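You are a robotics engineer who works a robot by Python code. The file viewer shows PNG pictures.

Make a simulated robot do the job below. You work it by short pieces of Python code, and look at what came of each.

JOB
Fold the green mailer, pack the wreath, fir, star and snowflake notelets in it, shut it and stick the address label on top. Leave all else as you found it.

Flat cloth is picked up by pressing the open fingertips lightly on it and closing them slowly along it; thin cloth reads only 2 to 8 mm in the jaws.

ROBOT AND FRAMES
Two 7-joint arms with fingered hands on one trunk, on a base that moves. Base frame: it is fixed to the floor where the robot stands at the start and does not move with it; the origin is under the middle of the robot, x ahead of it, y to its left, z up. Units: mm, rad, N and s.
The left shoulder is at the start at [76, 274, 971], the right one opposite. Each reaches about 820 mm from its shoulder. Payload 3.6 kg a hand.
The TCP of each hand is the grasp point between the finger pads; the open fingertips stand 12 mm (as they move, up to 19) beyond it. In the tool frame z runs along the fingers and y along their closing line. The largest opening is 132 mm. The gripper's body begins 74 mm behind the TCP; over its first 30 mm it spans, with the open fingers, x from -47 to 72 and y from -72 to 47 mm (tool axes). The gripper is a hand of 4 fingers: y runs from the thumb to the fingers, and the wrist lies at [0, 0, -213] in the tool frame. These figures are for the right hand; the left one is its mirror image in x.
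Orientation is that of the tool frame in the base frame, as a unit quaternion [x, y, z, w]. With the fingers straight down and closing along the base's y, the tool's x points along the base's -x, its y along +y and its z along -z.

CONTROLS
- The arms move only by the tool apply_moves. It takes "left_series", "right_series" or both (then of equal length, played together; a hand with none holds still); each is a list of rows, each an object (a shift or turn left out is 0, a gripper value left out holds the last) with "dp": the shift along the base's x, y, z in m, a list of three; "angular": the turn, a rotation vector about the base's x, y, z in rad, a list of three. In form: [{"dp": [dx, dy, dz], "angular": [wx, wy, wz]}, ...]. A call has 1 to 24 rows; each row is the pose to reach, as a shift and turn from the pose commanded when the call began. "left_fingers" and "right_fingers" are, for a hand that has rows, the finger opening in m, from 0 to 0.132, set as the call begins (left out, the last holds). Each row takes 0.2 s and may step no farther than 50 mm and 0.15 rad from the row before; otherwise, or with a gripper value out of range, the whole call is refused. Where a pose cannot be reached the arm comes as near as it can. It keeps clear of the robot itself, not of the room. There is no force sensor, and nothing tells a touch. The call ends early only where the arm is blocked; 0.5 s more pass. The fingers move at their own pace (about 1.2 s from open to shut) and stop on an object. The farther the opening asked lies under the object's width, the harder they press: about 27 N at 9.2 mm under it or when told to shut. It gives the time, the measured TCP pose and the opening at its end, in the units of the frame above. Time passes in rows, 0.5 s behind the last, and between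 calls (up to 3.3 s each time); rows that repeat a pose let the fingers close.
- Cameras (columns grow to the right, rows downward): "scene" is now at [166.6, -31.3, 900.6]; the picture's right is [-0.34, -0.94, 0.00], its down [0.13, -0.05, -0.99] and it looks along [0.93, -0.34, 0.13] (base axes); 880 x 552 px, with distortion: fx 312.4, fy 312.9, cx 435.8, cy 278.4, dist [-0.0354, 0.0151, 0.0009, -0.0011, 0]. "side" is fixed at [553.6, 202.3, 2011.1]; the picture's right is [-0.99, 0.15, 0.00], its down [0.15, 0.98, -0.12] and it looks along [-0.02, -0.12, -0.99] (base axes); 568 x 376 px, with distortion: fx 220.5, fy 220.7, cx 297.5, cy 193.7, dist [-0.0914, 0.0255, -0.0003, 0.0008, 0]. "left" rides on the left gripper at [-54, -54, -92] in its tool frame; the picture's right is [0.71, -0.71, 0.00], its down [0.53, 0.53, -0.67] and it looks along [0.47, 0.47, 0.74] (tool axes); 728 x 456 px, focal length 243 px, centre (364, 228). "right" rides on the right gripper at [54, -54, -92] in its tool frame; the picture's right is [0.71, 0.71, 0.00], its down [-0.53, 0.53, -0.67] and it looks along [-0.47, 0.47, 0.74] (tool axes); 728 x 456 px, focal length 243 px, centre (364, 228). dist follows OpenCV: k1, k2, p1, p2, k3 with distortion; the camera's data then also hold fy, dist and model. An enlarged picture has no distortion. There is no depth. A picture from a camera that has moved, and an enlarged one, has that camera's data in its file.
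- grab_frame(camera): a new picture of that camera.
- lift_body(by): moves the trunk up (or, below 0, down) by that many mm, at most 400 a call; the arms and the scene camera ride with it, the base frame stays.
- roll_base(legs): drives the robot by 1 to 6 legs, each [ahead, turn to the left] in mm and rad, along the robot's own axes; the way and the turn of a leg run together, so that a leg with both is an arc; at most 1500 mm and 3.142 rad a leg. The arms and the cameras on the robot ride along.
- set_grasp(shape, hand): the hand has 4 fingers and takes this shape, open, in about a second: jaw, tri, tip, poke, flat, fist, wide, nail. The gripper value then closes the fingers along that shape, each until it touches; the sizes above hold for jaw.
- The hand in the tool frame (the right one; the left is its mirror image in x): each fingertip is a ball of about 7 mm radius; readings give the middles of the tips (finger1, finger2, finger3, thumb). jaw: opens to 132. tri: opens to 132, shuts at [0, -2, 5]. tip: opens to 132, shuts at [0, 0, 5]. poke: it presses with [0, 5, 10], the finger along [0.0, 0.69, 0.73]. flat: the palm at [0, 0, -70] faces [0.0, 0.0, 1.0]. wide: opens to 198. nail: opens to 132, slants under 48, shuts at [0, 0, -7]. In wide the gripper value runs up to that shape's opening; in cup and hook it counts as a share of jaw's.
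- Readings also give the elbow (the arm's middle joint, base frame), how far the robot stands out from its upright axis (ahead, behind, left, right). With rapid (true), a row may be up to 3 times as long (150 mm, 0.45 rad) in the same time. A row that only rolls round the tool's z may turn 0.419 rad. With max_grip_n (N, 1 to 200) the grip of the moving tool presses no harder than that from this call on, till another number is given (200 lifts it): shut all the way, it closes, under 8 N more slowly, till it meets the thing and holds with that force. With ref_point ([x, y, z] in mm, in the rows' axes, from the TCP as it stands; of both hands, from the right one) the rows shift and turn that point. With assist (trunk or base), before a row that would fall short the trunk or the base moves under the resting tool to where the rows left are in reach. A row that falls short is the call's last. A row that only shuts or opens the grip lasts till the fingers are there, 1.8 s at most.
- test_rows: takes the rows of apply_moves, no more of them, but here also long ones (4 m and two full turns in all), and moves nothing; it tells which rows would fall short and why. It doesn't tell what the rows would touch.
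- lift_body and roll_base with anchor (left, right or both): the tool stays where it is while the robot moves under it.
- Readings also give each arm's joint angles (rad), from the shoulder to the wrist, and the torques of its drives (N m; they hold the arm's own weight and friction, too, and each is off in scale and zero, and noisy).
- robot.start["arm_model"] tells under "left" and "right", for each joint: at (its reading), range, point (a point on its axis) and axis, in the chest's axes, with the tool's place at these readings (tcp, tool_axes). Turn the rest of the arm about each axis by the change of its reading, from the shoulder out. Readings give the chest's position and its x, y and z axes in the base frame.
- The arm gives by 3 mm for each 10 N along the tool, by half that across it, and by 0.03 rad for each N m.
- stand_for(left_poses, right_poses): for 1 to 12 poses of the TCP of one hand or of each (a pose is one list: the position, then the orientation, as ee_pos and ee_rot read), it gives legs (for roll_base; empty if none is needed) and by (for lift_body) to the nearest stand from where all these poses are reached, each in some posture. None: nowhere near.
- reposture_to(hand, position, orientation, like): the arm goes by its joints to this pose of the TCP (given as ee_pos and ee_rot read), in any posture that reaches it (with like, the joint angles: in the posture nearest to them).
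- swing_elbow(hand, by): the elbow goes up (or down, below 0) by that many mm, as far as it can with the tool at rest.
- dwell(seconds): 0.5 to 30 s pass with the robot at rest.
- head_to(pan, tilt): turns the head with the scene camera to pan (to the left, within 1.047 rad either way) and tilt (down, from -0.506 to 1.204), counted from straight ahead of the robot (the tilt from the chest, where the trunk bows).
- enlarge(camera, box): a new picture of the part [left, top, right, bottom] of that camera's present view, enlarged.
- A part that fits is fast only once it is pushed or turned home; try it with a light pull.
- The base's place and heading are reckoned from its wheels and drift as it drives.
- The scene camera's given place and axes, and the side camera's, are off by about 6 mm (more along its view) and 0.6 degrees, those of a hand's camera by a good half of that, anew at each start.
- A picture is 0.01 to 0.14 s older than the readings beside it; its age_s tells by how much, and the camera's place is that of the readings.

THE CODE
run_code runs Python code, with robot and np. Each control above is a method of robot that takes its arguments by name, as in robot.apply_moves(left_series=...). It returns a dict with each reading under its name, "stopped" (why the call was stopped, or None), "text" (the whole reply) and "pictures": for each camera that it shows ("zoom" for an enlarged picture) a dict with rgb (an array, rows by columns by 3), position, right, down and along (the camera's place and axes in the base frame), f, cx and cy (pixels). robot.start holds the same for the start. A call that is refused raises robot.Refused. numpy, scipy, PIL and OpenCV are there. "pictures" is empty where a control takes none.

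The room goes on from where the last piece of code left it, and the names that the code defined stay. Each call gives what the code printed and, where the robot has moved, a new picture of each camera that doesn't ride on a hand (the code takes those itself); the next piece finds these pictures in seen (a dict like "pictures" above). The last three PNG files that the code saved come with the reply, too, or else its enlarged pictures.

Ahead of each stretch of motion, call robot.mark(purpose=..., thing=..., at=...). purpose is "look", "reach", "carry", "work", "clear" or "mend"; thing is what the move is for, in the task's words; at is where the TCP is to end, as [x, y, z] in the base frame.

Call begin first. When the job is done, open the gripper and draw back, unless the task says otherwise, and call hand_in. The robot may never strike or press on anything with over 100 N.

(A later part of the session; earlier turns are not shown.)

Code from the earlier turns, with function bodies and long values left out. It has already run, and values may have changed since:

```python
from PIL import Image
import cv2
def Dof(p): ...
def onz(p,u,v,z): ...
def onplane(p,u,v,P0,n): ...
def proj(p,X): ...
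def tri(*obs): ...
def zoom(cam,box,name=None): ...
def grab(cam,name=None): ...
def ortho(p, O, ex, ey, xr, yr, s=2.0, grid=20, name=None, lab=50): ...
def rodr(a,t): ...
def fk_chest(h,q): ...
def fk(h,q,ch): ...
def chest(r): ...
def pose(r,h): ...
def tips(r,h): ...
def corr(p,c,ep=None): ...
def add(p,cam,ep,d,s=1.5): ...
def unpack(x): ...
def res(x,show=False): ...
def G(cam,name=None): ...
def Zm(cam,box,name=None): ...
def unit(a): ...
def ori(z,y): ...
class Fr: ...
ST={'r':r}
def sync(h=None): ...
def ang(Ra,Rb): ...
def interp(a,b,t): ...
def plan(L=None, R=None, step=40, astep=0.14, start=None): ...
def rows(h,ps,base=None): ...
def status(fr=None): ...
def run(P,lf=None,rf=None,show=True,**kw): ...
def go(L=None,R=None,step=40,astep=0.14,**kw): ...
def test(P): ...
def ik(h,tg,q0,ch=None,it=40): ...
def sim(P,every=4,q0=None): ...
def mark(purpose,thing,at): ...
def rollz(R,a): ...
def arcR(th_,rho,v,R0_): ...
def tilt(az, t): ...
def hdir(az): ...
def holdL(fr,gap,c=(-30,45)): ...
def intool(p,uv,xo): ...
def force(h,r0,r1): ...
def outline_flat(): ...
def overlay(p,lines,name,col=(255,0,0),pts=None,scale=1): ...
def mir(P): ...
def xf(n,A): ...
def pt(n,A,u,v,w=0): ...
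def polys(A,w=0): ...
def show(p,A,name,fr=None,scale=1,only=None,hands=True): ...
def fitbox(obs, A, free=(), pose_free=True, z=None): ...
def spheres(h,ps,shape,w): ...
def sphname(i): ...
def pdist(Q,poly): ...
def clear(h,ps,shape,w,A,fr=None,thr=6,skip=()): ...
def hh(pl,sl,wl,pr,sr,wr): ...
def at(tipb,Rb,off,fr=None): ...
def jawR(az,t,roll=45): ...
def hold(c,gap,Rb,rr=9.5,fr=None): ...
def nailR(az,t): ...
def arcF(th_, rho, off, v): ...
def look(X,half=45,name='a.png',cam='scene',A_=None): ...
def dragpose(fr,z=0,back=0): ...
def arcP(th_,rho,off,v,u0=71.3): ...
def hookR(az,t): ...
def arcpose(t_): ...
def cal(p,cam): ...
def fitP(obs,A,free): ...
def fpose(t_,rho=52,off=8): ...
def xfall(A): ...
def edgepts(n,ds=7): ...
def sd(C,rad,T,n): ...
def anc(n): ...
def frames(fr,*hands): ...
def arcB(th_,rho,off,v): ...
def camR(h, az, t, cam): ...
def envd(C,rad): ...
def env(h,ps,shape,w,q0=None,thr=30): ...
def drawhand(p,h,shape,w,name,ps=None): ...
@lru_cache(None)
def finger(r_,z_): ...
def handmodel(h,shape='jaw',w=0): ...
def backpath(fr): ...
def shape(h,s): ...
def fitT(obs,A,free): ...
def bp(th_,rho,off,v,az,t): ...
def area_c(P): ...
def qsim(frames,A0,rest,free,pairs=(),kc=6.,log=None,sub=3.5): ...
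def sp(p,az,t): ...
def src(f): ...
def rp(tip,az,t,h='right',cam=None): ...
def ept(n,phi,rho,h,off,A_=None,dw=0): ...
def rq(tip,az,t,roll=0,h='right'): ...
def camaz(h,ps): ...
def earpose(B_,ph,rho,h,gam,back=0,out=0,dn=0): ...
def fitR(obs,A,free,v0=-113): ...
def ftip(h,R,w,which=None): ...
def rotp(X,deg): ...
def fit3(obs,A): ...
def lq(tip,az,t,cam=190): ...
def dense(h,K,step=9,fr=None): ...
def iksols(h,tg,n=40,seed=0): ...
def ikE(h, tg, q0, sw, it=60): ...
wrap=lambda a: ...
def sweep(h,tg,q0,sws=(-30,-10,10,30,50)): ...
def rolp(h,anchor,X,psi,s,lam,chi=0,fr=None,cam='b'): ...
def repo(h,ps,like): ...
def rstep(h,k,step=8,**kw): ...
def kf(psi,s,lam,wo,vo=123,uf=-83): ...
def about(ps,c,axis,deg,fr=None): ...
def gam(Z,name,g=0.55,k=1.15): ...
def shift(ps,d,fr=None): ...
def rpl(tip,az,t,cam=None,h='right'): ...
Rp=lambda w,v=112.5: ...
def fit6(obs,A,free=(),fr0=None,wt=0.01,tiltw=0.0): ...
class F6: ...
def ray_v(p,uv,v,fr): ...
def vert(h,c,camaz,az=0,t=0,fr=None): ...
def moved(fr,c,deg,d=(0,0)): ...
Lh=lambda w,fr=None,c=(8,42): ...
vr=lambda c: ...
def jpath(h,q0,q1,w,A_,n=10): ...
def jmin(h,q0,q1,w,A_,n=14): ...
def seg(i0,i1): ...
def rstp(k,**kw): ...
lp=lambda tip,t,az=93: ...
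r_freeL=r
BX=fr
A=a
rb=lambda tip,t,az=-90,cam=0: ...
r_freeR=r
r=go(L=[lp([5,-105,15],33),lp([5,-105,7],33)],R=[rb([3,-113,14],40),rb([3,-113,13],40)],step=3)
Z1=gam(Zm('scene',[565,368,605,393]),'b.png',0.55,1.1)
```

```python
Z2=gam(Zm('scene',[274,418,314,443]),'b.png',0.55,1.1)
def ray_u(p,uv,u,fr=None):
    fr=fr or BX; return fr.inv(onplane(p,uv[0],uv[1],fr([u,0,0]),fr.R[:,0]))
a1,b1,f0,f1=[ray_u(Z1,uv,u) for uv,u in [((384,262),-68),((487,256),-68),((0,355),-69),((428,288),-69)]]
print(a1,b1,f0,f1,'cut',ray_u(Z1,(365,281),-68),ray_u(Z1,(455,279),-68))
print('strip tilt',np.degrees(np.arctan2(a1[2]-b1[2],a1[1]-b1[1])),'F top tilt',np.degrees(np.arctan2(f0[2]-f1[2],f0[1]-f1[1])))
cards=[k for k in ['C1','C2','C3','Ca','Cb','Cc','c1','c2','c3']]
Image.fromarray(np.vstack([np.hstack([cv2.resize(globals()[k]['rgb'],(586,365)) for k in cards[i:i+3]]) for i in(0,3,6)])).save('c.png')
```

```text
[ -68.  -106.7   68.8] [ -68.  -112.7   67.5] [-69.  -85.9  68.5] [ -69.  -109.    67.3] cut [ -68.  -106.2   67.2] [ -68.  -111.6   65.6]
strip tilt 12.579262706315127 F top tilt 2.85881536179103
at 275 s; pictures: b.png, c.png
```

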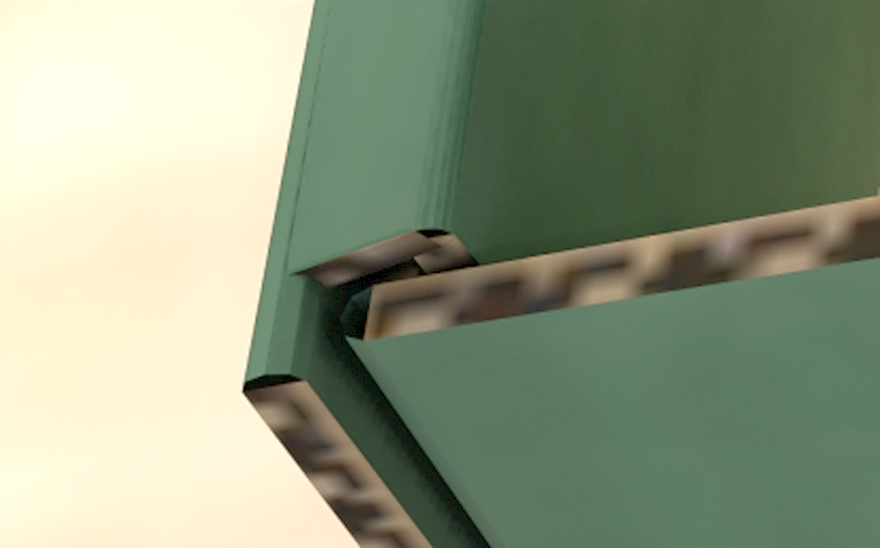

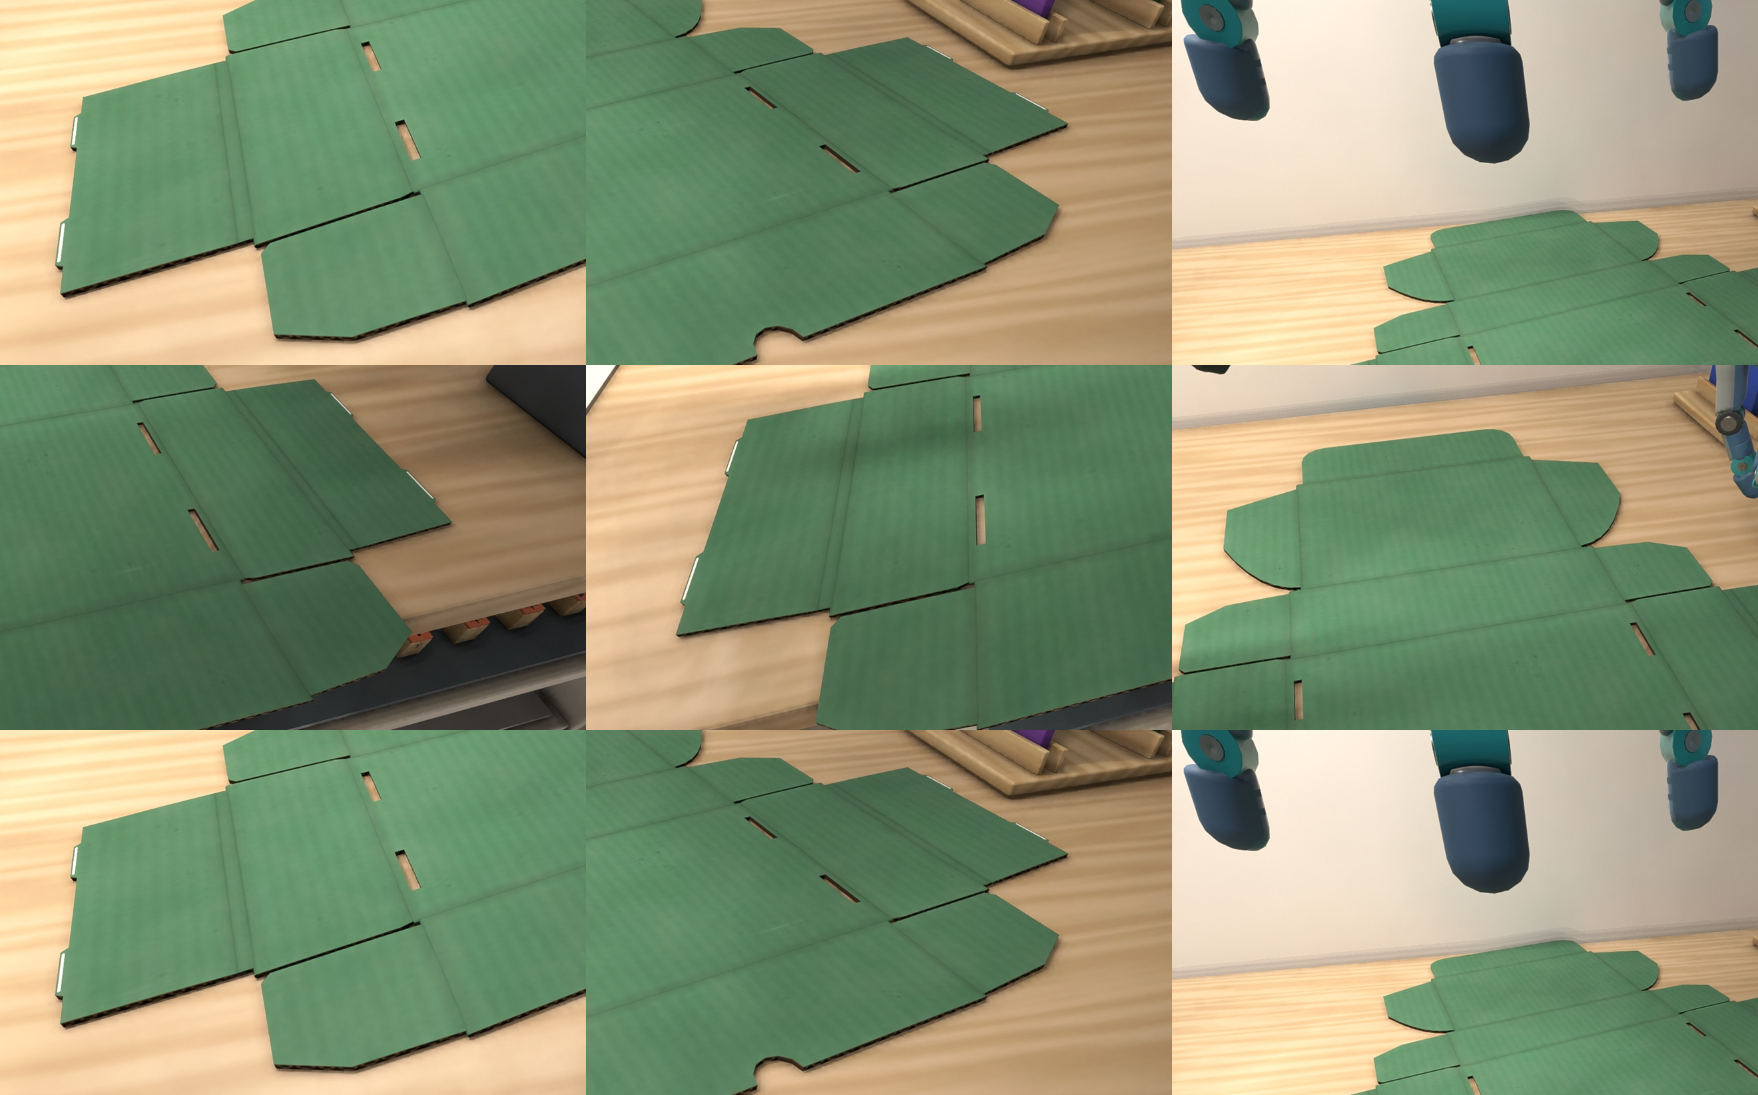

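```python
a1,b1,f0,f1=[ray_u(Z2,uv,u) for uv,u in [((414,231),-68),((293,274),-68),((879,198),-69),((372,284),-69)]]
print(a1,b1,f0,f1,'cut',ray_u(Z2,(440,246),-68),ray_u(Z2,(327,288),-68))
print('strip tilt',np.degrees(np.arctan2(a1[2]-b1[2],b1[1]-a1[1])),'F top tilt',np.degrees(np.arctan2(f0[2]-f1[2],f1[1]-f0[1])))
ks=['S1','Z0','S0','Zw','Zs','Zn','Zl','Zf','S2','S3','S4','C4','C5','C6','E_','Zq','Zh','Zp','N1','Zb_','fx','Hc','Dp','Zh2','Z4','Z5','Z6','fix']
th=[cv2.putText(np.ascontiguousarray(cv2.resize(globals()[k]['rgb'],(300,188))),k,(5,20),0,0.7,(255,0,0),2) for k in ks]
Image.fromarray(np.vstack([np.hstack(th[i:i+7]) for i in range(0,28,7)])).save('c.png')
import os; print(os.listdir('.'))
```

```text
[-68.  104.2  75.1] [-68.  109.8  73.2] [-69.   85.4  72.6] [-69.  106.4  73.1] cut [-68.  103.7  73.4] [-68.  109.   71.4]
strip tilt 18.92394526065808 F top tilt -1.396878485988331
['l1.png', 'now.json', '.link', 's0.png', 'r1.png', '.new', 'a.png', '.mark', 'c.png', '.shown', 's2.png', 'z3.png', 'z1.png', 's1.png', 'l0.png', 'printed.txt', 'pics', 'z2.png', 'r0.png', 'b.png']
at 275 s; pictures: none, as the robot has not moved
```

```python
th=[cv2.putText(np.ascontiguousarray(cv2.resize(globals()[k]['rgb'],(240,150))),k,(5,20),0,0.7,(255,0,0),2) for k in ks]
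Image.fromarray(np.vstack([np.hstack(th[i:i+7]) for i in range(0,28,7)])).save('a.png')
```

```text
at 275 s; pictures: a.png
```

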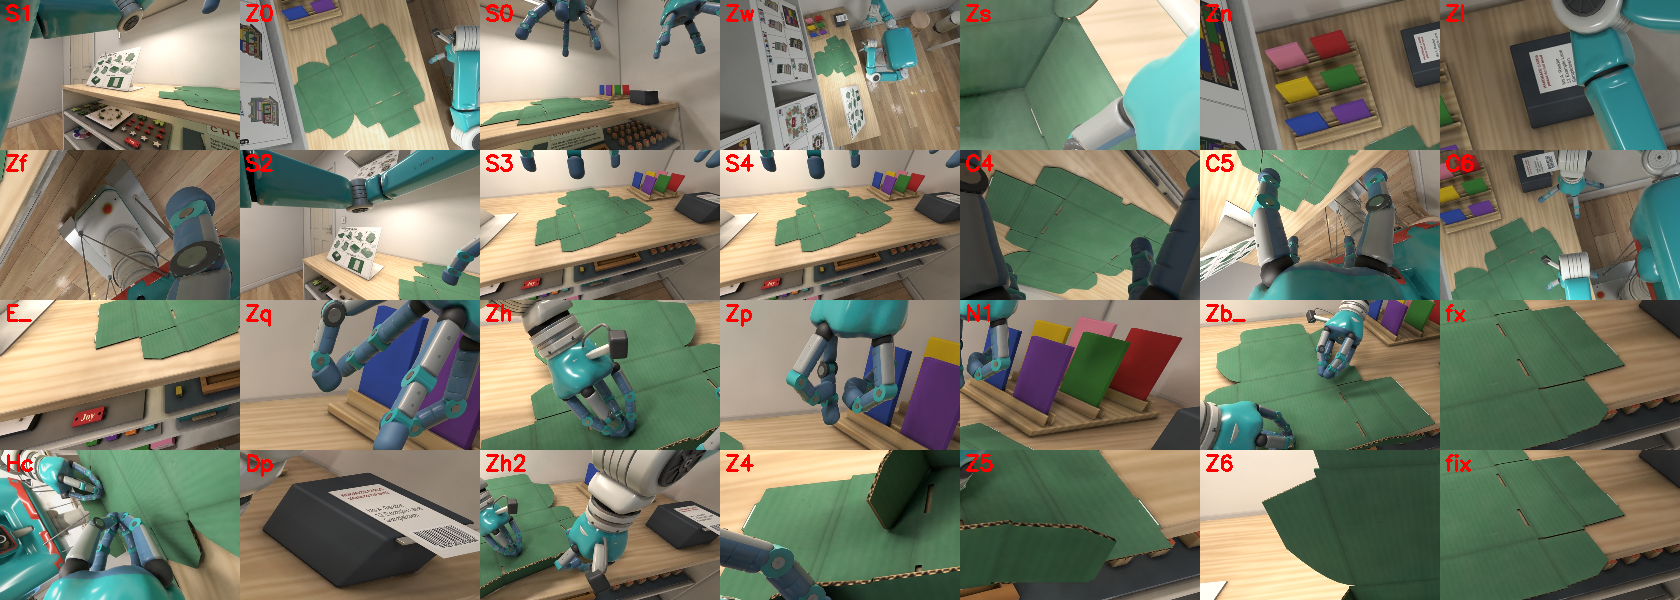

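```python
A.update(oR=90,sR=80,iR=100,sL=70,iL=110,F=90); PLn=pose(ST['r'],'left')
for u in (-25,-10,5):
    for t in (15,28,40):
        vv=-106.5+3.6*np.cos(np.radians(t))
        p_=rb([u,vv,77],t); q,e,_=ik('right',p_,ST['r']['right_joint angles'],it=80)
        print(u,t,hh(PLn,'jaw',0,p_,'jaw',0),clear('right',p_,'jaw',0,A,thr=4),np.round(q,2).tolist(),round(e,1))
```

```text
-25 15 f23-th11 2 ['dR:cam -9', 'sR:f111 2', 'iR:f111 4'] [1.63, 0.93, -2.08, 2.28, -2.01, 0.63, 1.04] 0.0
-25 28 f23-th11 3 ['sR:f111 1', 'iR:f111 3'] [1.52, 1.08, -2.08, 2.28, -2.08, 0.4, 0.92] 0.0
-25 40 f23-th11 5 ['oR:f110 3', 'sR:f111 0', 'iR:f111 2'] [1.74, 0.94, -2.53, 2.22, -1.32, -0.22, 0.16] 0.0
-10 15 f22-f310 2 ['dR:cam -3', 'sR:f111 2', 'iR:f111 4'] [1.67, 0.91, -2.12, 2.23, -1.94, 0.58, 0.98] 0.0
-10 28 f23-f311 4 ['sR:f111 1', 'iR:f111 3'] [1.59, 1.05, -2.15, 2.23, -2.0, 0.33, 0.87] 0.0
-10 40 f23-f311 5 ['oR:f110 3', 'sR:f111 0', 'iR:f111 2'] [1.59, 1.07, -2.29, 2.18, -1.39, 0.0, 0.16] 0.1
5 15 f32-th9 6 ['dR:cam 3', 'sR:f111 2', 'iR:f111 4'] [1.74, 0.88, -2.19, 2.18, -1.86, 0.5, 0.93] 0.2
5 28 f32-th9 9 ['sR:f111 1', 'iR:f111 3'] [1.49, 1.08, -2.01, 2.18, -1.82, 0.42, 0.66] 0.0
5 40 f33-th10 11 ['dR:th3 3', 'oR:f110 3', 'sR:f111 0', 'iR:f111 2'] [1.46, 1.13, -2.1, 2.13, -1.3, 0.15, 0.04] 0.2
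at 275 s; pictures: none, as the robot has not moved
```

```python
Lk=lp([7,-94,4],33); Rtop=lambda w,v=-103.5: rb([5,v,w],33)
mark('reach','green mailer: top of the right inner wall',Rtop(80)[0])
P=plan(L=[Lk],R=[rb([3.5,-125,15],40),rb([4,-134,24],39),rb([5,-134,66],36),rb([5,-122,85],34),Rtop(85,-106),Rtop(80)],step=[5,14,25,14,12,6]); print(len(P['right']))
print([clear('right',p_,'jaw',0,A,thr=2) for p_ in P['right']]); test(P)
r=run(P); r_freeR=r
print(np.round(BX.inv(tips(r,'right')),1).tolist()); print(np.round(BX.inv(tips(r,'left')),1).tolist(),force('left',r_freeL,r))
Za=gam(Zm('scene',[480,255,640,415]),'a.png',0.6,1.05); Rr=gam(G('right'),'b.png',0.7,1.05); Ll=gam(Zm('left',[215,150,335,225]),'c.png',0.55,1.1)
```

```text
11
[['eFR:f310 -6', 'eBR:th10 -6', 'oR:f310 -8', 'iR:f310 -3'], ['eFR:f310 -2', 'eBR:th10 -2', 'oR:f310 -5', 'iR:f310 1'], ['oR:f310 -1'], [], [], [], [], [], [], [], []]
every row is in reach
left fingertips at the last pose, as now bent (base frame): [[496.0, -105.0, 805.0], [497.0, -111.0, 809.0], [504.0, -111.0, 809.0], [503.0, -104.0, 806.0]]
right fingertips at the last pose, as now bent (base frame): [[502.0, -121.0, 881.0], [495.0, -122.0, 880.0], [496.0, -116.0, 885.0], [502.0, -115.0, 886.0]]
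L tcp [  6.7 -91.2  13.6] err [-0.1 -0.5  4.6] aerr 0.014 w 0.0 q [1.26, 0.16, -1.67, 1.47, 1.14, -0.6, -0.7] elb [ 331.3  238.8 1112.8]
   tau [7.55, 2.89, 1.03, -2.1, -0.21, -0.5, 0.23]
R tcp [   6.6 -106.5   85.1] err [1.6 0.2 0.1] aerr 0.002 w 0.1 q [1.52, 1.1, -2.09, 2.17, -1.73, 0.26, 0.54] elb [ 280.4 -479.7 1266.6]
   tau [13.57, 2.86, 5.09, 0.4, -0.14, -0.28, -0.09]
t 277.9 chest [151.0, 5.9, 1214.6] stopped None
[[9.0, -106.3, 78.8], [2.6, -106.9, 77.8], [3.7, -101.2, 82.0], [11.7, -99.9, 83.0]]
[[3.8, -90.5, 7.7], [2.7, -97.4, 11.3], [10.2, -97.4, 10.5], [11.2, -91.1, 7.8]] [-0.6  2.8 11.5]
at 278 s; pictures: scene, side, a.png, b.png, c.png
```

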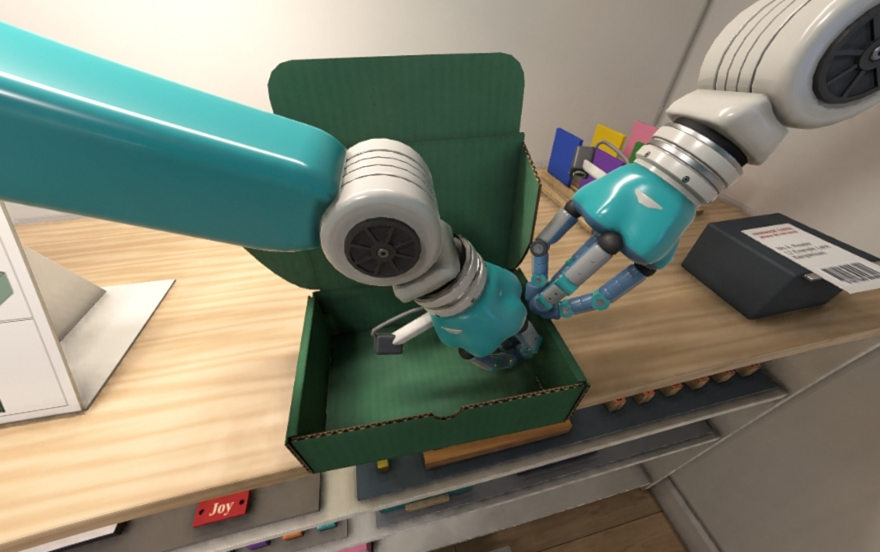

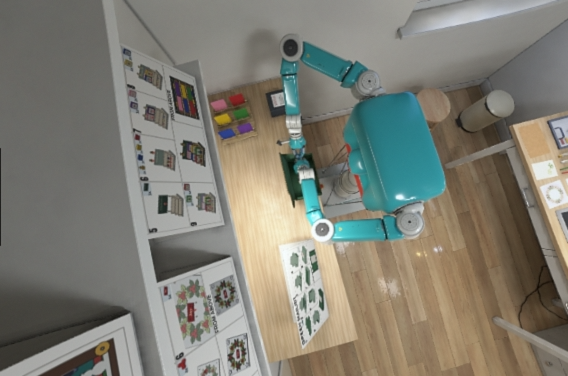

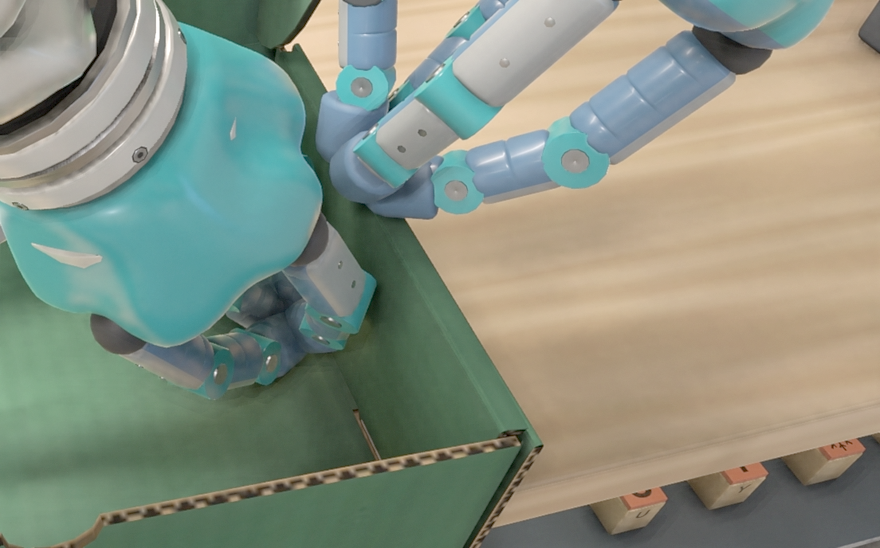

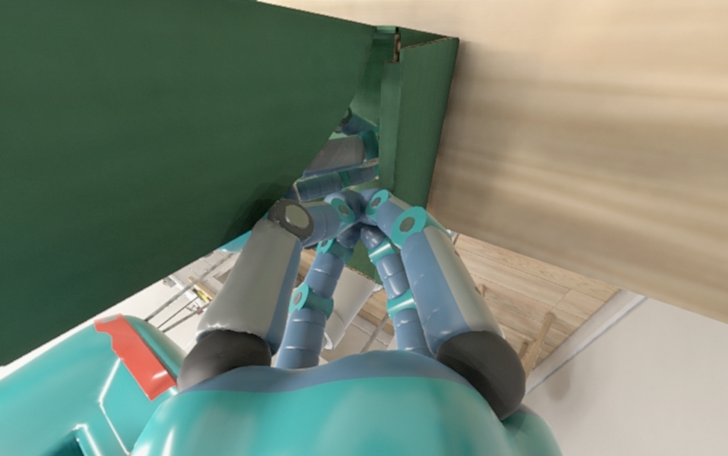

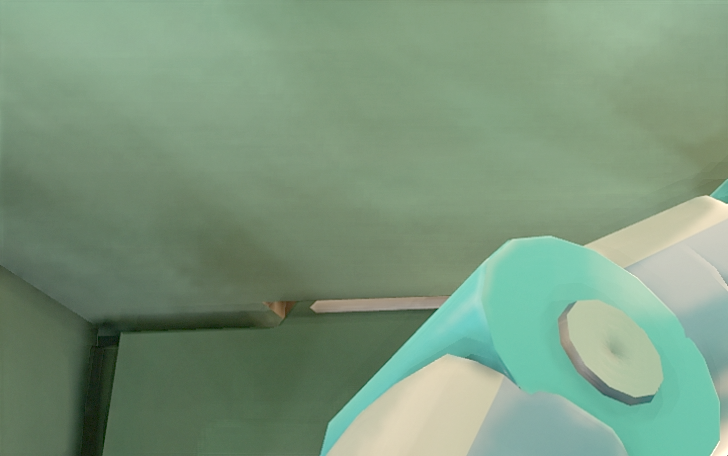

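```python
mark('work','green mailer: press the right inner wall down so its tabs click',Rtop(62)[0])
r=go(R=[Rtop(61,-104.5)],step=4)
print('R',force('right',r_freeR,r),np.round(BX.inv(tips(r,'right')),1).tolist()); print(np.round(BX.inv(tips(r,'left')),1).tolist(),force('left',r_freeL,r))
Z1=gam(Zm('scene',[560,370,600,395]),'a.png',0.55,1.1); Rr=gam(Zm('right',[330,10,480,110]),'b.png',0.55,1.1); Ll=gam(Zm('left',[215,150,335,225]),'c.png',0.55,1.1)
```

```text
L tcp [  6.7 -90.7  13.4] err [-0.1  0.   4.4] aerr 0.015 w 0.0 q [1.26, 0.16, -1.67, 1.46, 1.14, -0.6, -0.7] elb [ 331.3  238.8 1112.8]
   tau [7.93, 1.62, 1.39, -1.51, 0.08, -0.49, 0.28]
R tcp [   5.6 -105.5   77.9] err [ 0.6  2.3 11.9] aerr 0.013 w 0.1 q [1.49, 1.09, -2.08, 2.15, -1.74, 0.26, 0.53] elb [ 284.  -477.9 1259.3]
   tau [3.86, 0.72, -5.69, -2.47, -0.41, 1.77, -0.18]
t 279.3 chest [149.4, 5.8, 1214.8] stopped None
R [-0.2 -2.9 31.9] [[8.0, -105.1, 71.7], [1.8, -105.8, 71.8], [2.7, -100.1, 74.9], [10.6, -98.8, 75.9]]
[[3.8, -90.0, 7.5], [2.7, -96.9, 11.0], [10.1, -96.9, 10.3], [10.4, -89.4, 8.8]] [ 1.1  2.6 10. ]
at 279 s; pictures: scene, side, a.png, b.png, c.png
```

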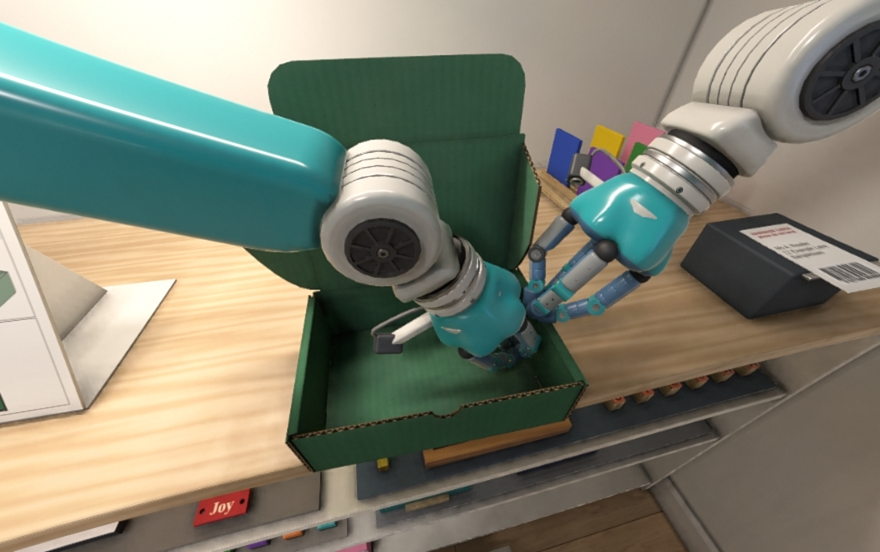

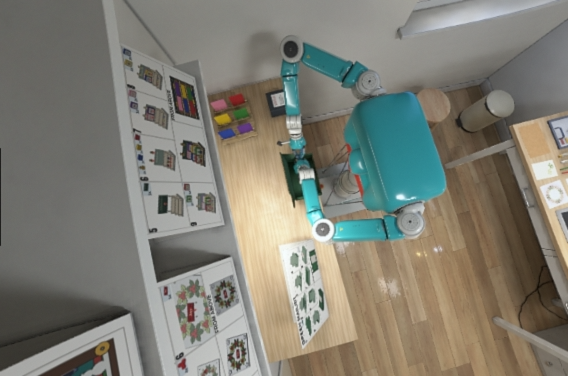

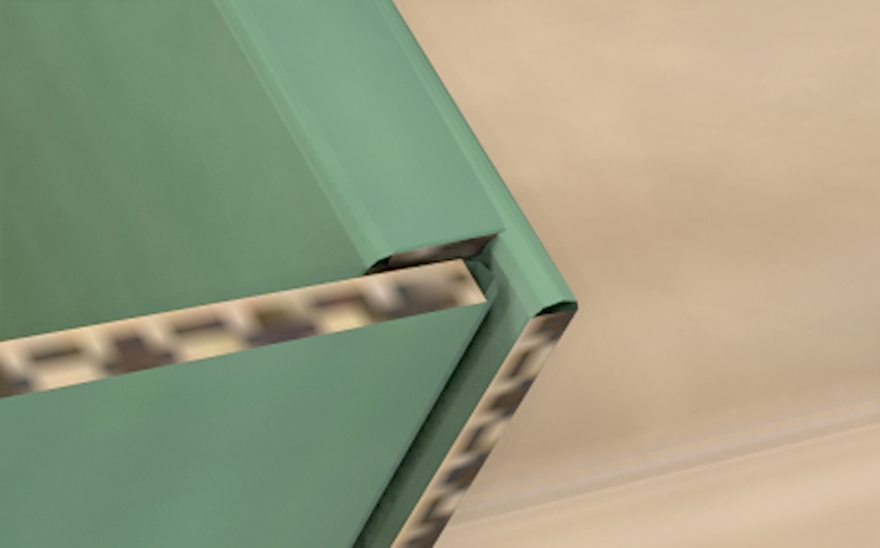

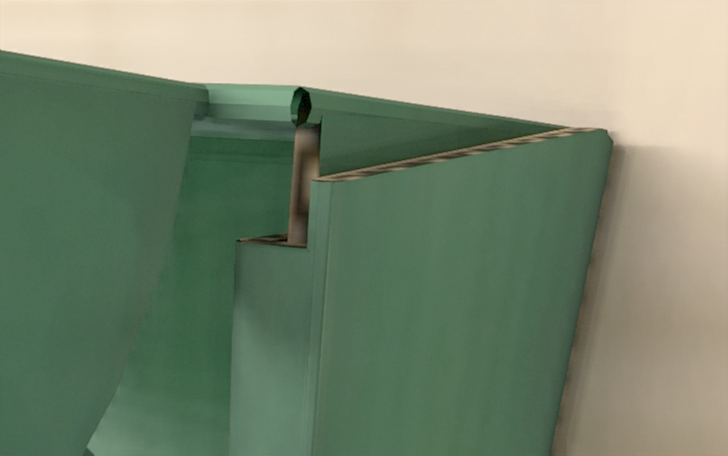

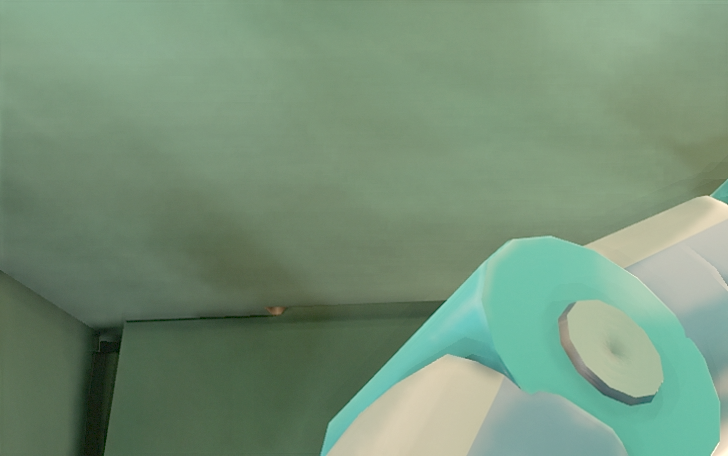

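```python
rb2=lambda tip,t,cam=-90: rb(tip,t,-90,cam)
mark('clear','green mailer: right inner wall',rb2([3,-104,92],33,-25)[0])
r=go(R=[Rtop(78,-104),rb2([3,-104,92],33,-22)],step=[9,14])
Z1=gam(Zm('scene',[560,370,600,395]),'a.png',0.55,1.1); Ll=gam(Zm('left',[215,150,335,225]),'c.png',0.55,1.1)
lo=lambda tip,t=33: lp(tip,t,90)
LW=[lp([7,-90,14],33),lp([7,-70,40],33),lo([6,-20,72]),lo([5,45,90]),lo([5,104,92]),lo([5,104,86]),lo([5,104,82])]
RW=[rb2([0,-108,98],33,-40),rb2([-3,-112,104],33,-65),rb2([-3,-100,104],33,-90),rb2([0,-30,92],33),rb2([4,35,62],33),rb2([5,72,24],33),rb2([5,86,12],33)]
P=plan(L=LW,R=RW,step=[10,30,40,40,40,30,12]); print(len(P['left'])); A.update(sR=92,iR=88,dR=70)
for a_,b_ in zip(P['left'],P['right']): print(np.round(BX.inv(a_[0])),np.round(BX.inv(b_[0])),hh(a_,'jaw',0,b_,'jaw',0),clear('left',a_,'jaw',0,A),clear('right',b_,'jaw',0,A))
env('left',P['left'],'jaw',0,thr=50); env('right',P['right'],'jaw',0,thr=50); sim(P,5); test(P)
```

```text
L tcp [  6.8 -91.   13.5] err [-0.1 -0.3  4.5] aerr 0.009 w 0.0 q [1.26, 0.16, -1.67, 1.47, 1.14, -0.61, -0.7] elb [ 330.6  237.9 1108.9]
   tau [7.98, 2.63, 1.57, -2.64, -0.14, -0.17, 0.2]
R tcp [   4.3 -107.3   97.2] err [ 1.3 -0.   0.2] aerr 0.007 w 0.1 q [1.52, 1.14, -2.05, 2.2, -1.68, 0.32, 0.83] elb [ 275.4 -489.2 1267.7]
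   tau [13.01, 3.27, 5.31, 0.47, -0.11, -0.23, -0.13]
t 280.7 chest [151.4, 6.4, 1212.2] stopped None
19
[  7. -89.  12.] [   2. -109.   99.] b-f39 19 ['base:f111 -2', 'eFR:f29 3', 'eBR:f39 3', 'iR:f29 0', 'table:f111 1'] ['dR:th4 -2']
[  7. -88.  16.] [   1. -110.  101.] b-f39 21 ['base:f111 1', 'eFR:f29 5', 'eBR:f39 5', 'iR:f29 2', 'table:f111 4'] ['dR:th5 -3']
[  7. -87.  19.] [   0. -111.  103.] b-f39 23 ['base:f111 4', 'iR:f29 3'] ['dR:th5 -1']
[  7. -82.  26.] [  -1. -112.  105.] f22-f311 25 [] ['dR:th5 1']
[  7. -77.  32.] [  -2. -113.  106.] f23-f311 27 [] ['dR:th5 5']
[  7. -72.  39.] [  -2. -114.  108.] f24-f311 29 [] []
[  7. -67.  45.] [  -3. -115.  109.] f25-f211 32 [] []
[  7. -54.  53.] [  -3. -112.  109.] f25-f311 38 [] []
[  6. -42.  61.] [  -3. -109.  109.] f26-f211 45 [] []
[  6. -29.  69.] [  -3. -106.  109.] f27-f211 51 [] []
[  6. -17.  77.] [  -3. -103.  109.] f27-f210 59 [] []
[ 5. 16. 86.] [ -2. -68. 103.] f28-f210 54 [] []
[ 5. 48. 95.] [ -0. -33.  97.] f29-f29 50 [] []
[ 5. 78. 96.] [ 2. -1. 82.] f310-f39 48 [] []
[  5. 107.  97.] [ 4. 32. 67.] f310-f37 48 [] []
[  5. 107.  94.] [ 5. 50. 48.] f310-f35 34 [] []
[  5. 107.  91.] [ 5. 69. 29.] f210-f24 24 [] []
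[  5. 107.  89.] [ 5. 76. 23.] f211-f24 21 [] []
[  5. 107.  87.] [ 5. 83. 17.] f210-f23 17 ['sL:f111 5'] ['base:f111 3', 'table:f111 6']
left ik err 0.1 joint margins [1.62, 0.55, 0.88, 0.45, 1.53, 1.34, 2.13] {'table': '1@0 f111'}
right ik err 0.2 joint margins [1.45, 0.91, 0.53, 0.27, 0.75, 1.47, 0.4] {'table': '6@18 f111'}
l 0 tcp [ 340.2 -143.8  815.2] e 0.0 [1.26, 0.15, -1.67, 1.46, 1.15, -0.62, -0.7] elb [ 330.2  236.9 1110.4] wr [338.  -27.9 993.8]
l 5 tcp [ 340.8 -126.1  841.3] e 0.1 [1.3, 0.24, -1.65, 1.59, 1.15, -0.65, -0.66] elb [ 339.   258.2 1128.1] wr [ 338.6  -10.3 1020. ]
l 10 tcp [341.8 -71.1 879.8] e 0.0 [1.34, 0.44, -1.63, 1.8, 1.22, -0.66, -0.67] elb [ 346.4  315.6 1160.3] wr [ 345.7   44.7 1058.5]
l 15 tcp [345.   52.8 896.8] e 0.0 [1.33, 0.84, -1.68, 2.06, 1.32, -0.59, -0.87] elb [ 315.9  429.1 1197.3] wr [ 348.9  168.6 1075.5]
l 18 tcp [345.   52.8 889.8] e 0.0 [1.32, 0.83, -1.69, 2.05, 1.31, -0.58, -0.88] elb [ 315.9  428.  1192.5] wr [ 348.9  168.6 1068.5]
r 0 tcp [ 334.7 -162.8  901.8] e 0.1 [1.51, 1.15, -2.04, 2.21, -1.68, 0.32, 0.92] elb [ 270.6 -490.5 1268.4] wr [ 330.9 -278.8 1080.4]
r 5 tcp [ 330.3 -168.3  910.3] e 0.1 [1.5, 1.2, -2.0, 2.24, -1.66, 0.36, 1.41] elb [ 259.9 -501.2 1268.7] wr [ 326.5 -284.3 1088.9]
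r 10 tcp [ 329.9 -157.3  911.8] e 0.1 [1.46, 1.18, -1.93, 2.24, -1.72, 0.41, 2.1] elb [ 263.2 -499.4 1259.9] wr [ 326.2 -273.3 1090.4]
r 15 tcp [342.6  -4.1 850.8] e 0.0 [1.32, 0.64, -1.77, 1.94, -2.08, 0.53, 2.59] elb [ 336.7 -373.5 1169.2] wr [ 338.7 -120.  1029.4]
r 18 tcp [344.2  28.3 819.8] e 0.1 [1.27, 0.5, -1.77, 1.8, -2.11, 0.53, 2.6] elb [ 338.8 -339.8 1140.6] wr [340.1 -87.5 998.5]
every row is in reach
left fingertips at the last pose, as now bent (base frame): [[481.0, 92.0, 884.0], [482.0, 86.0, 887.0], [489.0, 86.0, 887.0], [488.0, 93.0, 885.0]]
right fingertips at the last pose, as now bent (base frame): [[484.0, 69.0, 813.0], [482.0, 75.0, 817.0], [489.0, 74.0, 816.0], [491.0, 67.0, 813.0]]
at 281 s; pictures: scene, side, a.png, c.png
```

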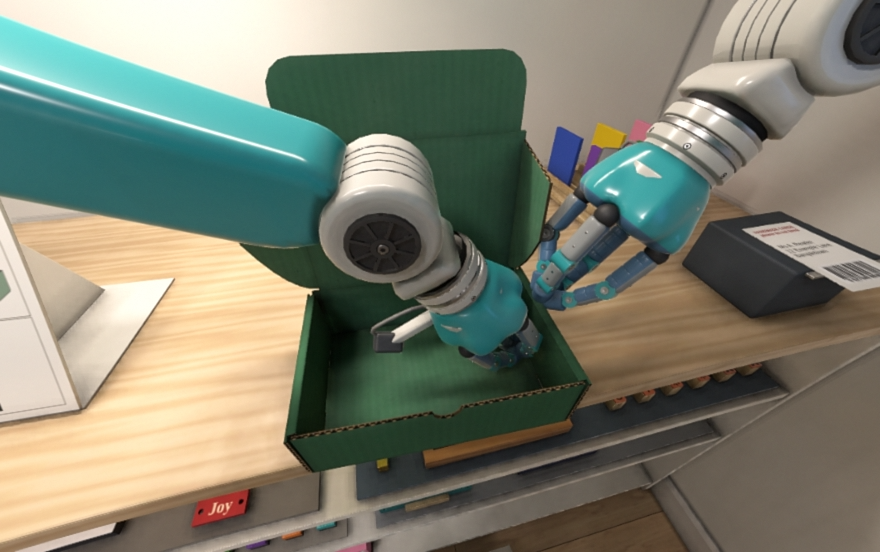

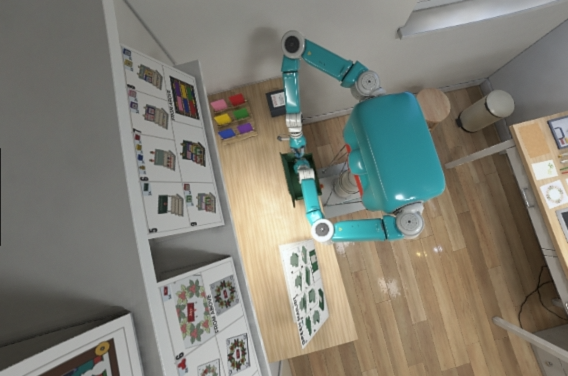

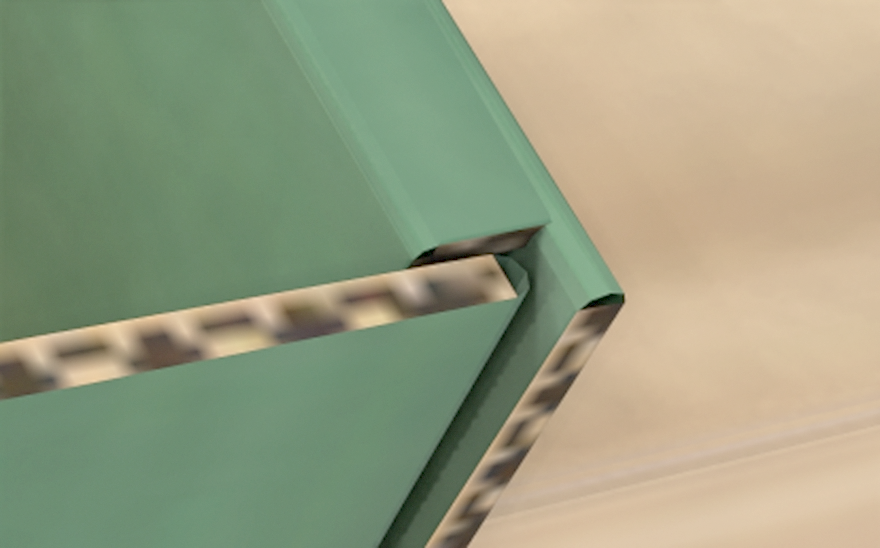

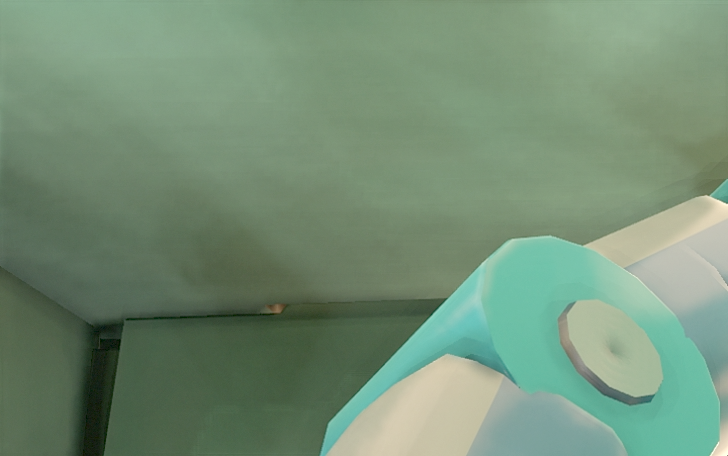

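```python
LW[0]=lp([7,-92.5,13],33)
P=plan(L=LW,R=RW,step=[10,30,40,40,40,30,12])
mark('reach','green mailer: left inner wall, to press its tabs home',LW[-1][0])
r=run(P); r_freeR=r; r_freeL=r
print(np.round(BX.inv(tips(r,'right')),1).tolist()); print(np.round(BX.inv(tips(r,'left')),1).tolist())
S=G('scene'); Rr=gam(G('right'),'b.png',0.6,1.05); Ll=gam(G('left'),'c.png',0.6,1.05); Za=gam(Zm('scene',[260,265,420,485]),'a.png',0.6,1.05)
```

```text
L tcp [  5.8 108.8  86.4] err [ 0.8  1.5 -0.6] aerr 0.007 w 0.0 q [1.31, 0.84, -1.68, 2.06, 1.31, -0.6, -0.87] elb [ 314.6  427.8 1192.2]
   tau [9.99, 4.79, 4.3, -1.18, -0.07, 0.35, 0.21]
R tcp [ 6.2 81.4 16.2] err [ 1.2 -1.3 -0.8] aerr 0.002 w 0.1 q [1.26, 0.5, -1.76, 1.79, -2.09, 0.54, 2.58] elb [ 336.9 -341.6 1139.3]
   tau [15.7, 2.57, 6.95, 1.19, -0.18, -0.13, -0.07]
t 285.7 chest [152.8, 4.4, 1212.0] stopped None
[[3.0, 82.4, 10.4], [2.4, 87.8, 13.1], [9.0, 86.9, 13.2], [10.6, 80.1, 8.9]]
[[2.2, 108.3, 79.0], [1.7, 102.6, 84.1], [9.1, 102.7, 83.1], [8.9, 109.0, 80.7]]
at 286 s; pictures: scene, side, b.png, c.png, a.png
```

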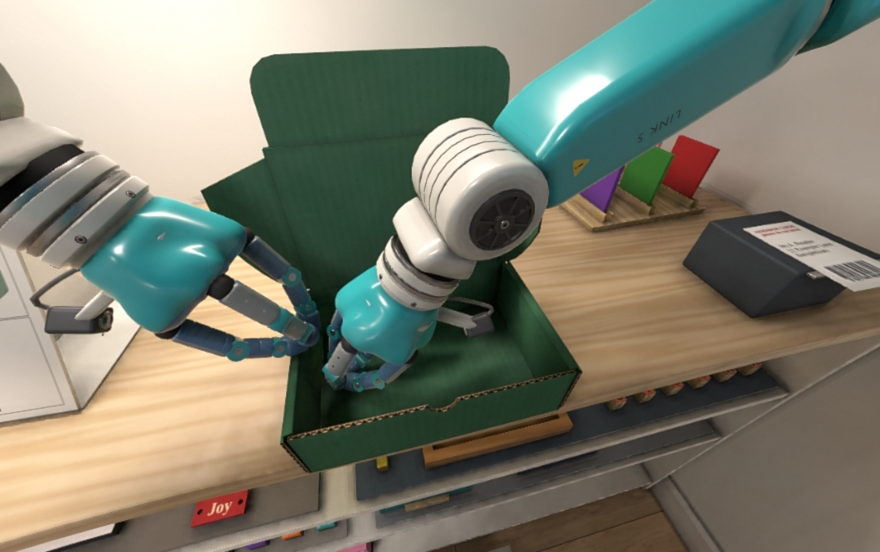

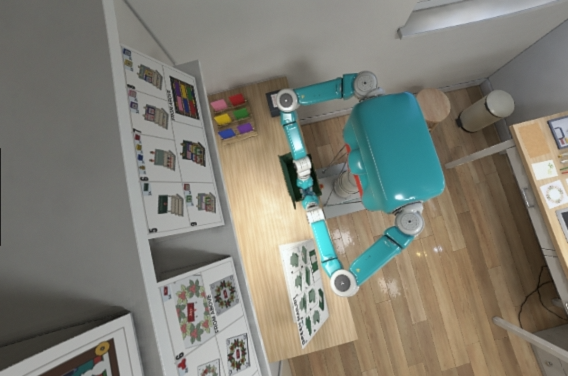

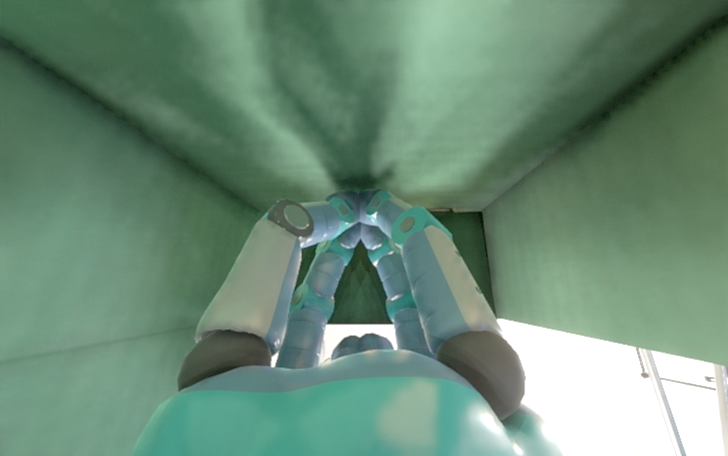

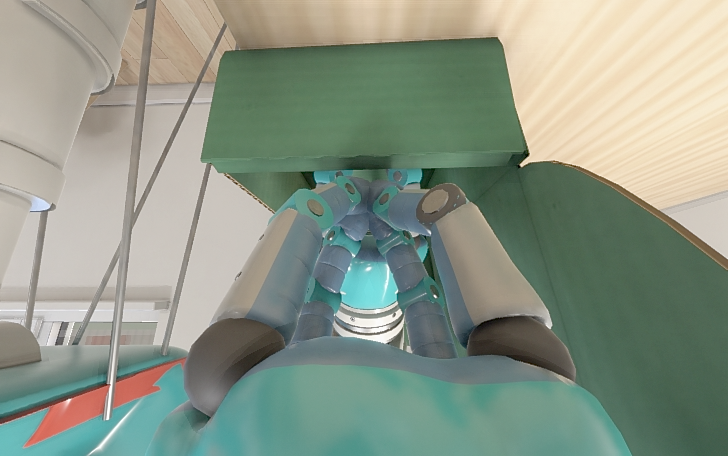

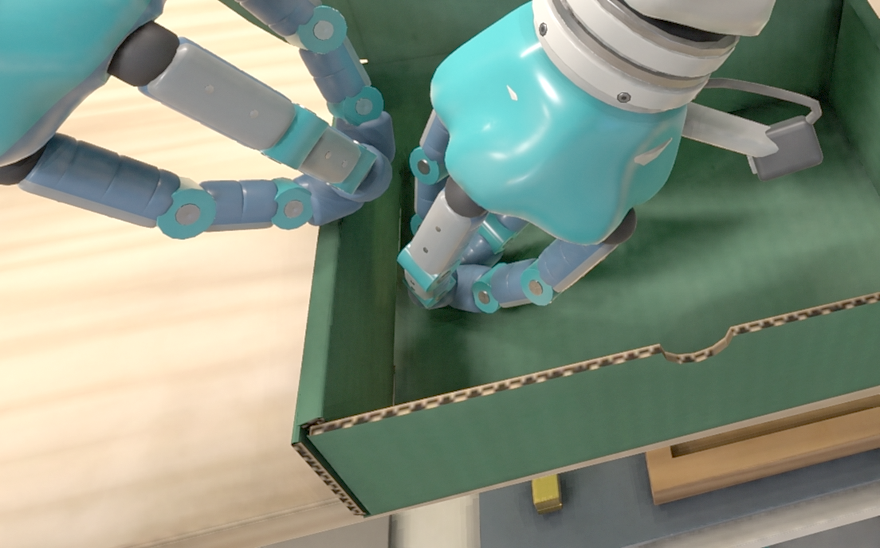

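```python
Ze=gam(Zm('scene',[490,245,610,420]),'b.png',0.6,1.05); Zr=gam(Zm('right',[410,185,500,241]),'c.png',0.55,1.1)
obs=[(Za,(309,426),'F',(-136,110,0)),(Za,(364,516),'F',(-72,110,-3)),(Za,(394,366),'base',(-22.6,104.2,0)),(Za,(292,444),'oL',(-72,178.7,-3)),(Za,(696,353),'F',(-126,0,0)),
 (Ll,(222,52),'oL',(-72,114,-3)),(Ll,(499,37),'oL',(72,114,-3)),(Ll,(201,161),'oL',(-72,178.7,-3)),(Ll,(529,153),'oL',(72,178.7,-3)),(S,(581,372),'oR',(-72,-178.7,-3)),(S,(512,260),'oR',(72,-178.7,-3)),(Rr,(452,209),'base',(-53,104.2,0))]
fr,a,x=fit6(obs,dict(A,oL=90),['F','oL'],tiltw=1)
print(fr.inv(tips(ST['r'],'right')),fr.inv(tips(ST['r'],'left')))
```

```text
shift [ 7.6  5.7 -1.4] rot [-0.3  0.1  2.8] {'F': 90.6, 'oL': 89.6} res [-1.9  0.2  1.5 -0.  -1.  -0.6 -3.5 -1.3 -2.7  0.1  2.4  1.3  0.2  3.4  1.4 -0.3 -4.2 -0.1 -1.3 -0.4 -4.1  1.8  3.  -2.3]
[[-0.8 76.8 10.4]
 [-1.2 82.3 13.1]
 [ 5.4 81.  13.2]
 [ 6.7 74.2  8.9]] [[ -0.4 102.7  79. ]
 [ -1.1  97.   84.1]
 [  6.3  96.8  83.1]
 [  6.4 103.1  80.7]]
at 286 s; pictures: b.png, c.png
```

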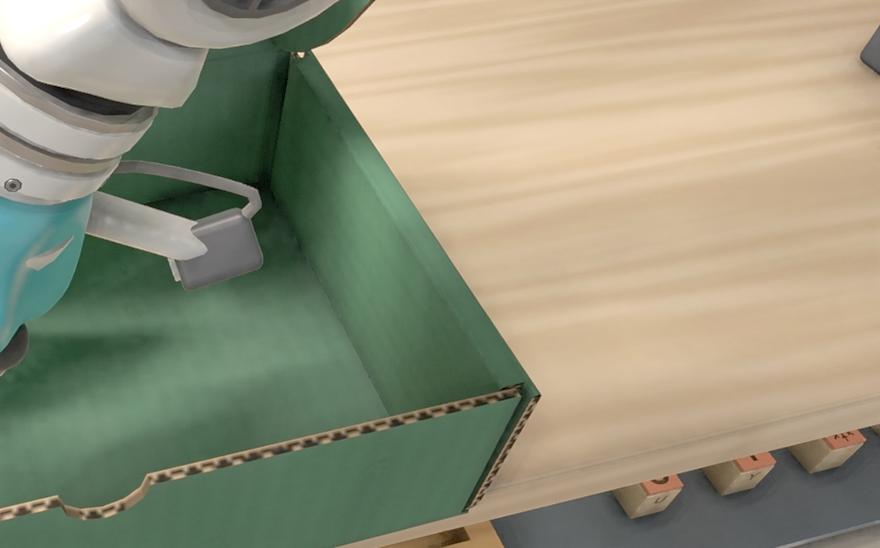

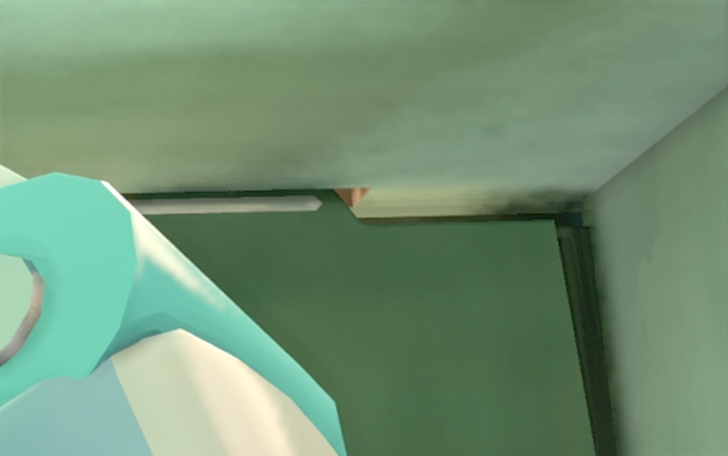

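```python
print([np.round(fr.inv(onz(Ll,*uv,799.8+0.5)),1).tolist() for uv in[(224,51),(360,44),(497,37)]])
print([np.round(fr.inv(onz(Ll,*uv,802.8+66.5)),1).tolist() for uv in[(222,172),(300,170),(450,167),(515,164)]])
print('scene strip',[np.round(fr.inv(onz(Za,*uv,802.8+66.5)),1).tolist() for uv in[(296,425),(322,418),(318,230),(337,230)]])
print('scene foot',[np.round(fr.inv(onz(Za,*uv,802.8)),1).tolist() for uv in[(394,366),(398,260),(401,200)]])
```

```text
[[-71.9, 115.9, -2.5], [0.7, 116.5, -2.5], [69.6, 117.1, -2.5]]
[[-64.7, 111.5, 66.5], [-27.1, 112.0, 66.5], [41.8, 112.0, 66.5], [69.7, 113.5, 66.5]]
scene strip [[-70.5, 110.4, 66.5], [-70.3, 103.7, 66.5], [-6.7, 111.6, 66.5], [-8.2, 105.4, 66.5]]
scene foot [[-24.3, 102.9, 0.0], [21.9, 103.1, 0.0], [53.0, 102.9, 0.0]]
at 286 s; pictures: none, as the robot has not moved
```

```python
BX=fr; BL=Fr(BX([-0.5,1.7,0]),BX.th)
mark('work','green mailer: press the left inner wall out and down so its tabs click',lo([3,104,62])[0])
LW=[lo([3,104,81]),lo([3,104,72]),lo([3,104,70]),lo([3,104.5,62])]
RW=[rb2([3,88,12],33),rb2([3,94.5,12],33),rb2([3,99,11.5],33),rb2([3,98,11],33)]
r=go(L=LW,R=RW,step=[8,5,3,4])
print('R',force('right',r_freeR,r),np.round(BX.inv(tips(r,'right')),1).tolist()); print('L',force('left',r_freeL,r),np.round(BX.inv(tips(r,'left')),1).tolist())
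Z2=gam(Zm('scene',[272,418,312,443]),'a.png',0.55,1.1); Ll=gam(G('left'),'b.png',0.6,1.05); Zr=gam(Zm('right',[410,180,510,243]),'c.png',0.55,1.1)
```

```text
L tcp [  2.7 107.1  78.2] err [-0.3 -0.6 11.2] aerr 0.015 w 0.0 q [1.27, 0.85, -1.67, 2.06, 1.22, -0.58, -0.8] elb [ 311.6  436.6 1179.8]
   tau [3.01, 3.74, -3.22, -4.76, -0.41, -1.89, 0.2]
R tcp [ 3.1 94.1 14.8] err [ 0.1 -0.6 -1.2] aerr 0.010 w 0.1 q [1.29, 0.45, -1.77, 1.74, -2.02, 0.52, 2.5] elb [ 344.  -322.6 1141.4]
   tau [16.92, -0.09, 10.43, 1.21, -0.2, -0.99, 0.02]
t 287.7 chest [151.1, 4.6, 1211.8] stopped None
R [-1.2 -6.6 -1. ] [[-0.0, 95.1, 9.0], [-0.6, 100.5, 11.6], [6.0, 99.6, 11.8], [7.6, 92.8, 7.6]]
L [-2.4  4.  25.6] [[0.2, 106.6, 71.7], [-1.4, 100.9, 76.0], [6.1, 101.0, 75.0], [5.9, 107.2, 72.5]]
at 288 s; pictures: scene, side, a.png, b.png, c.png
```

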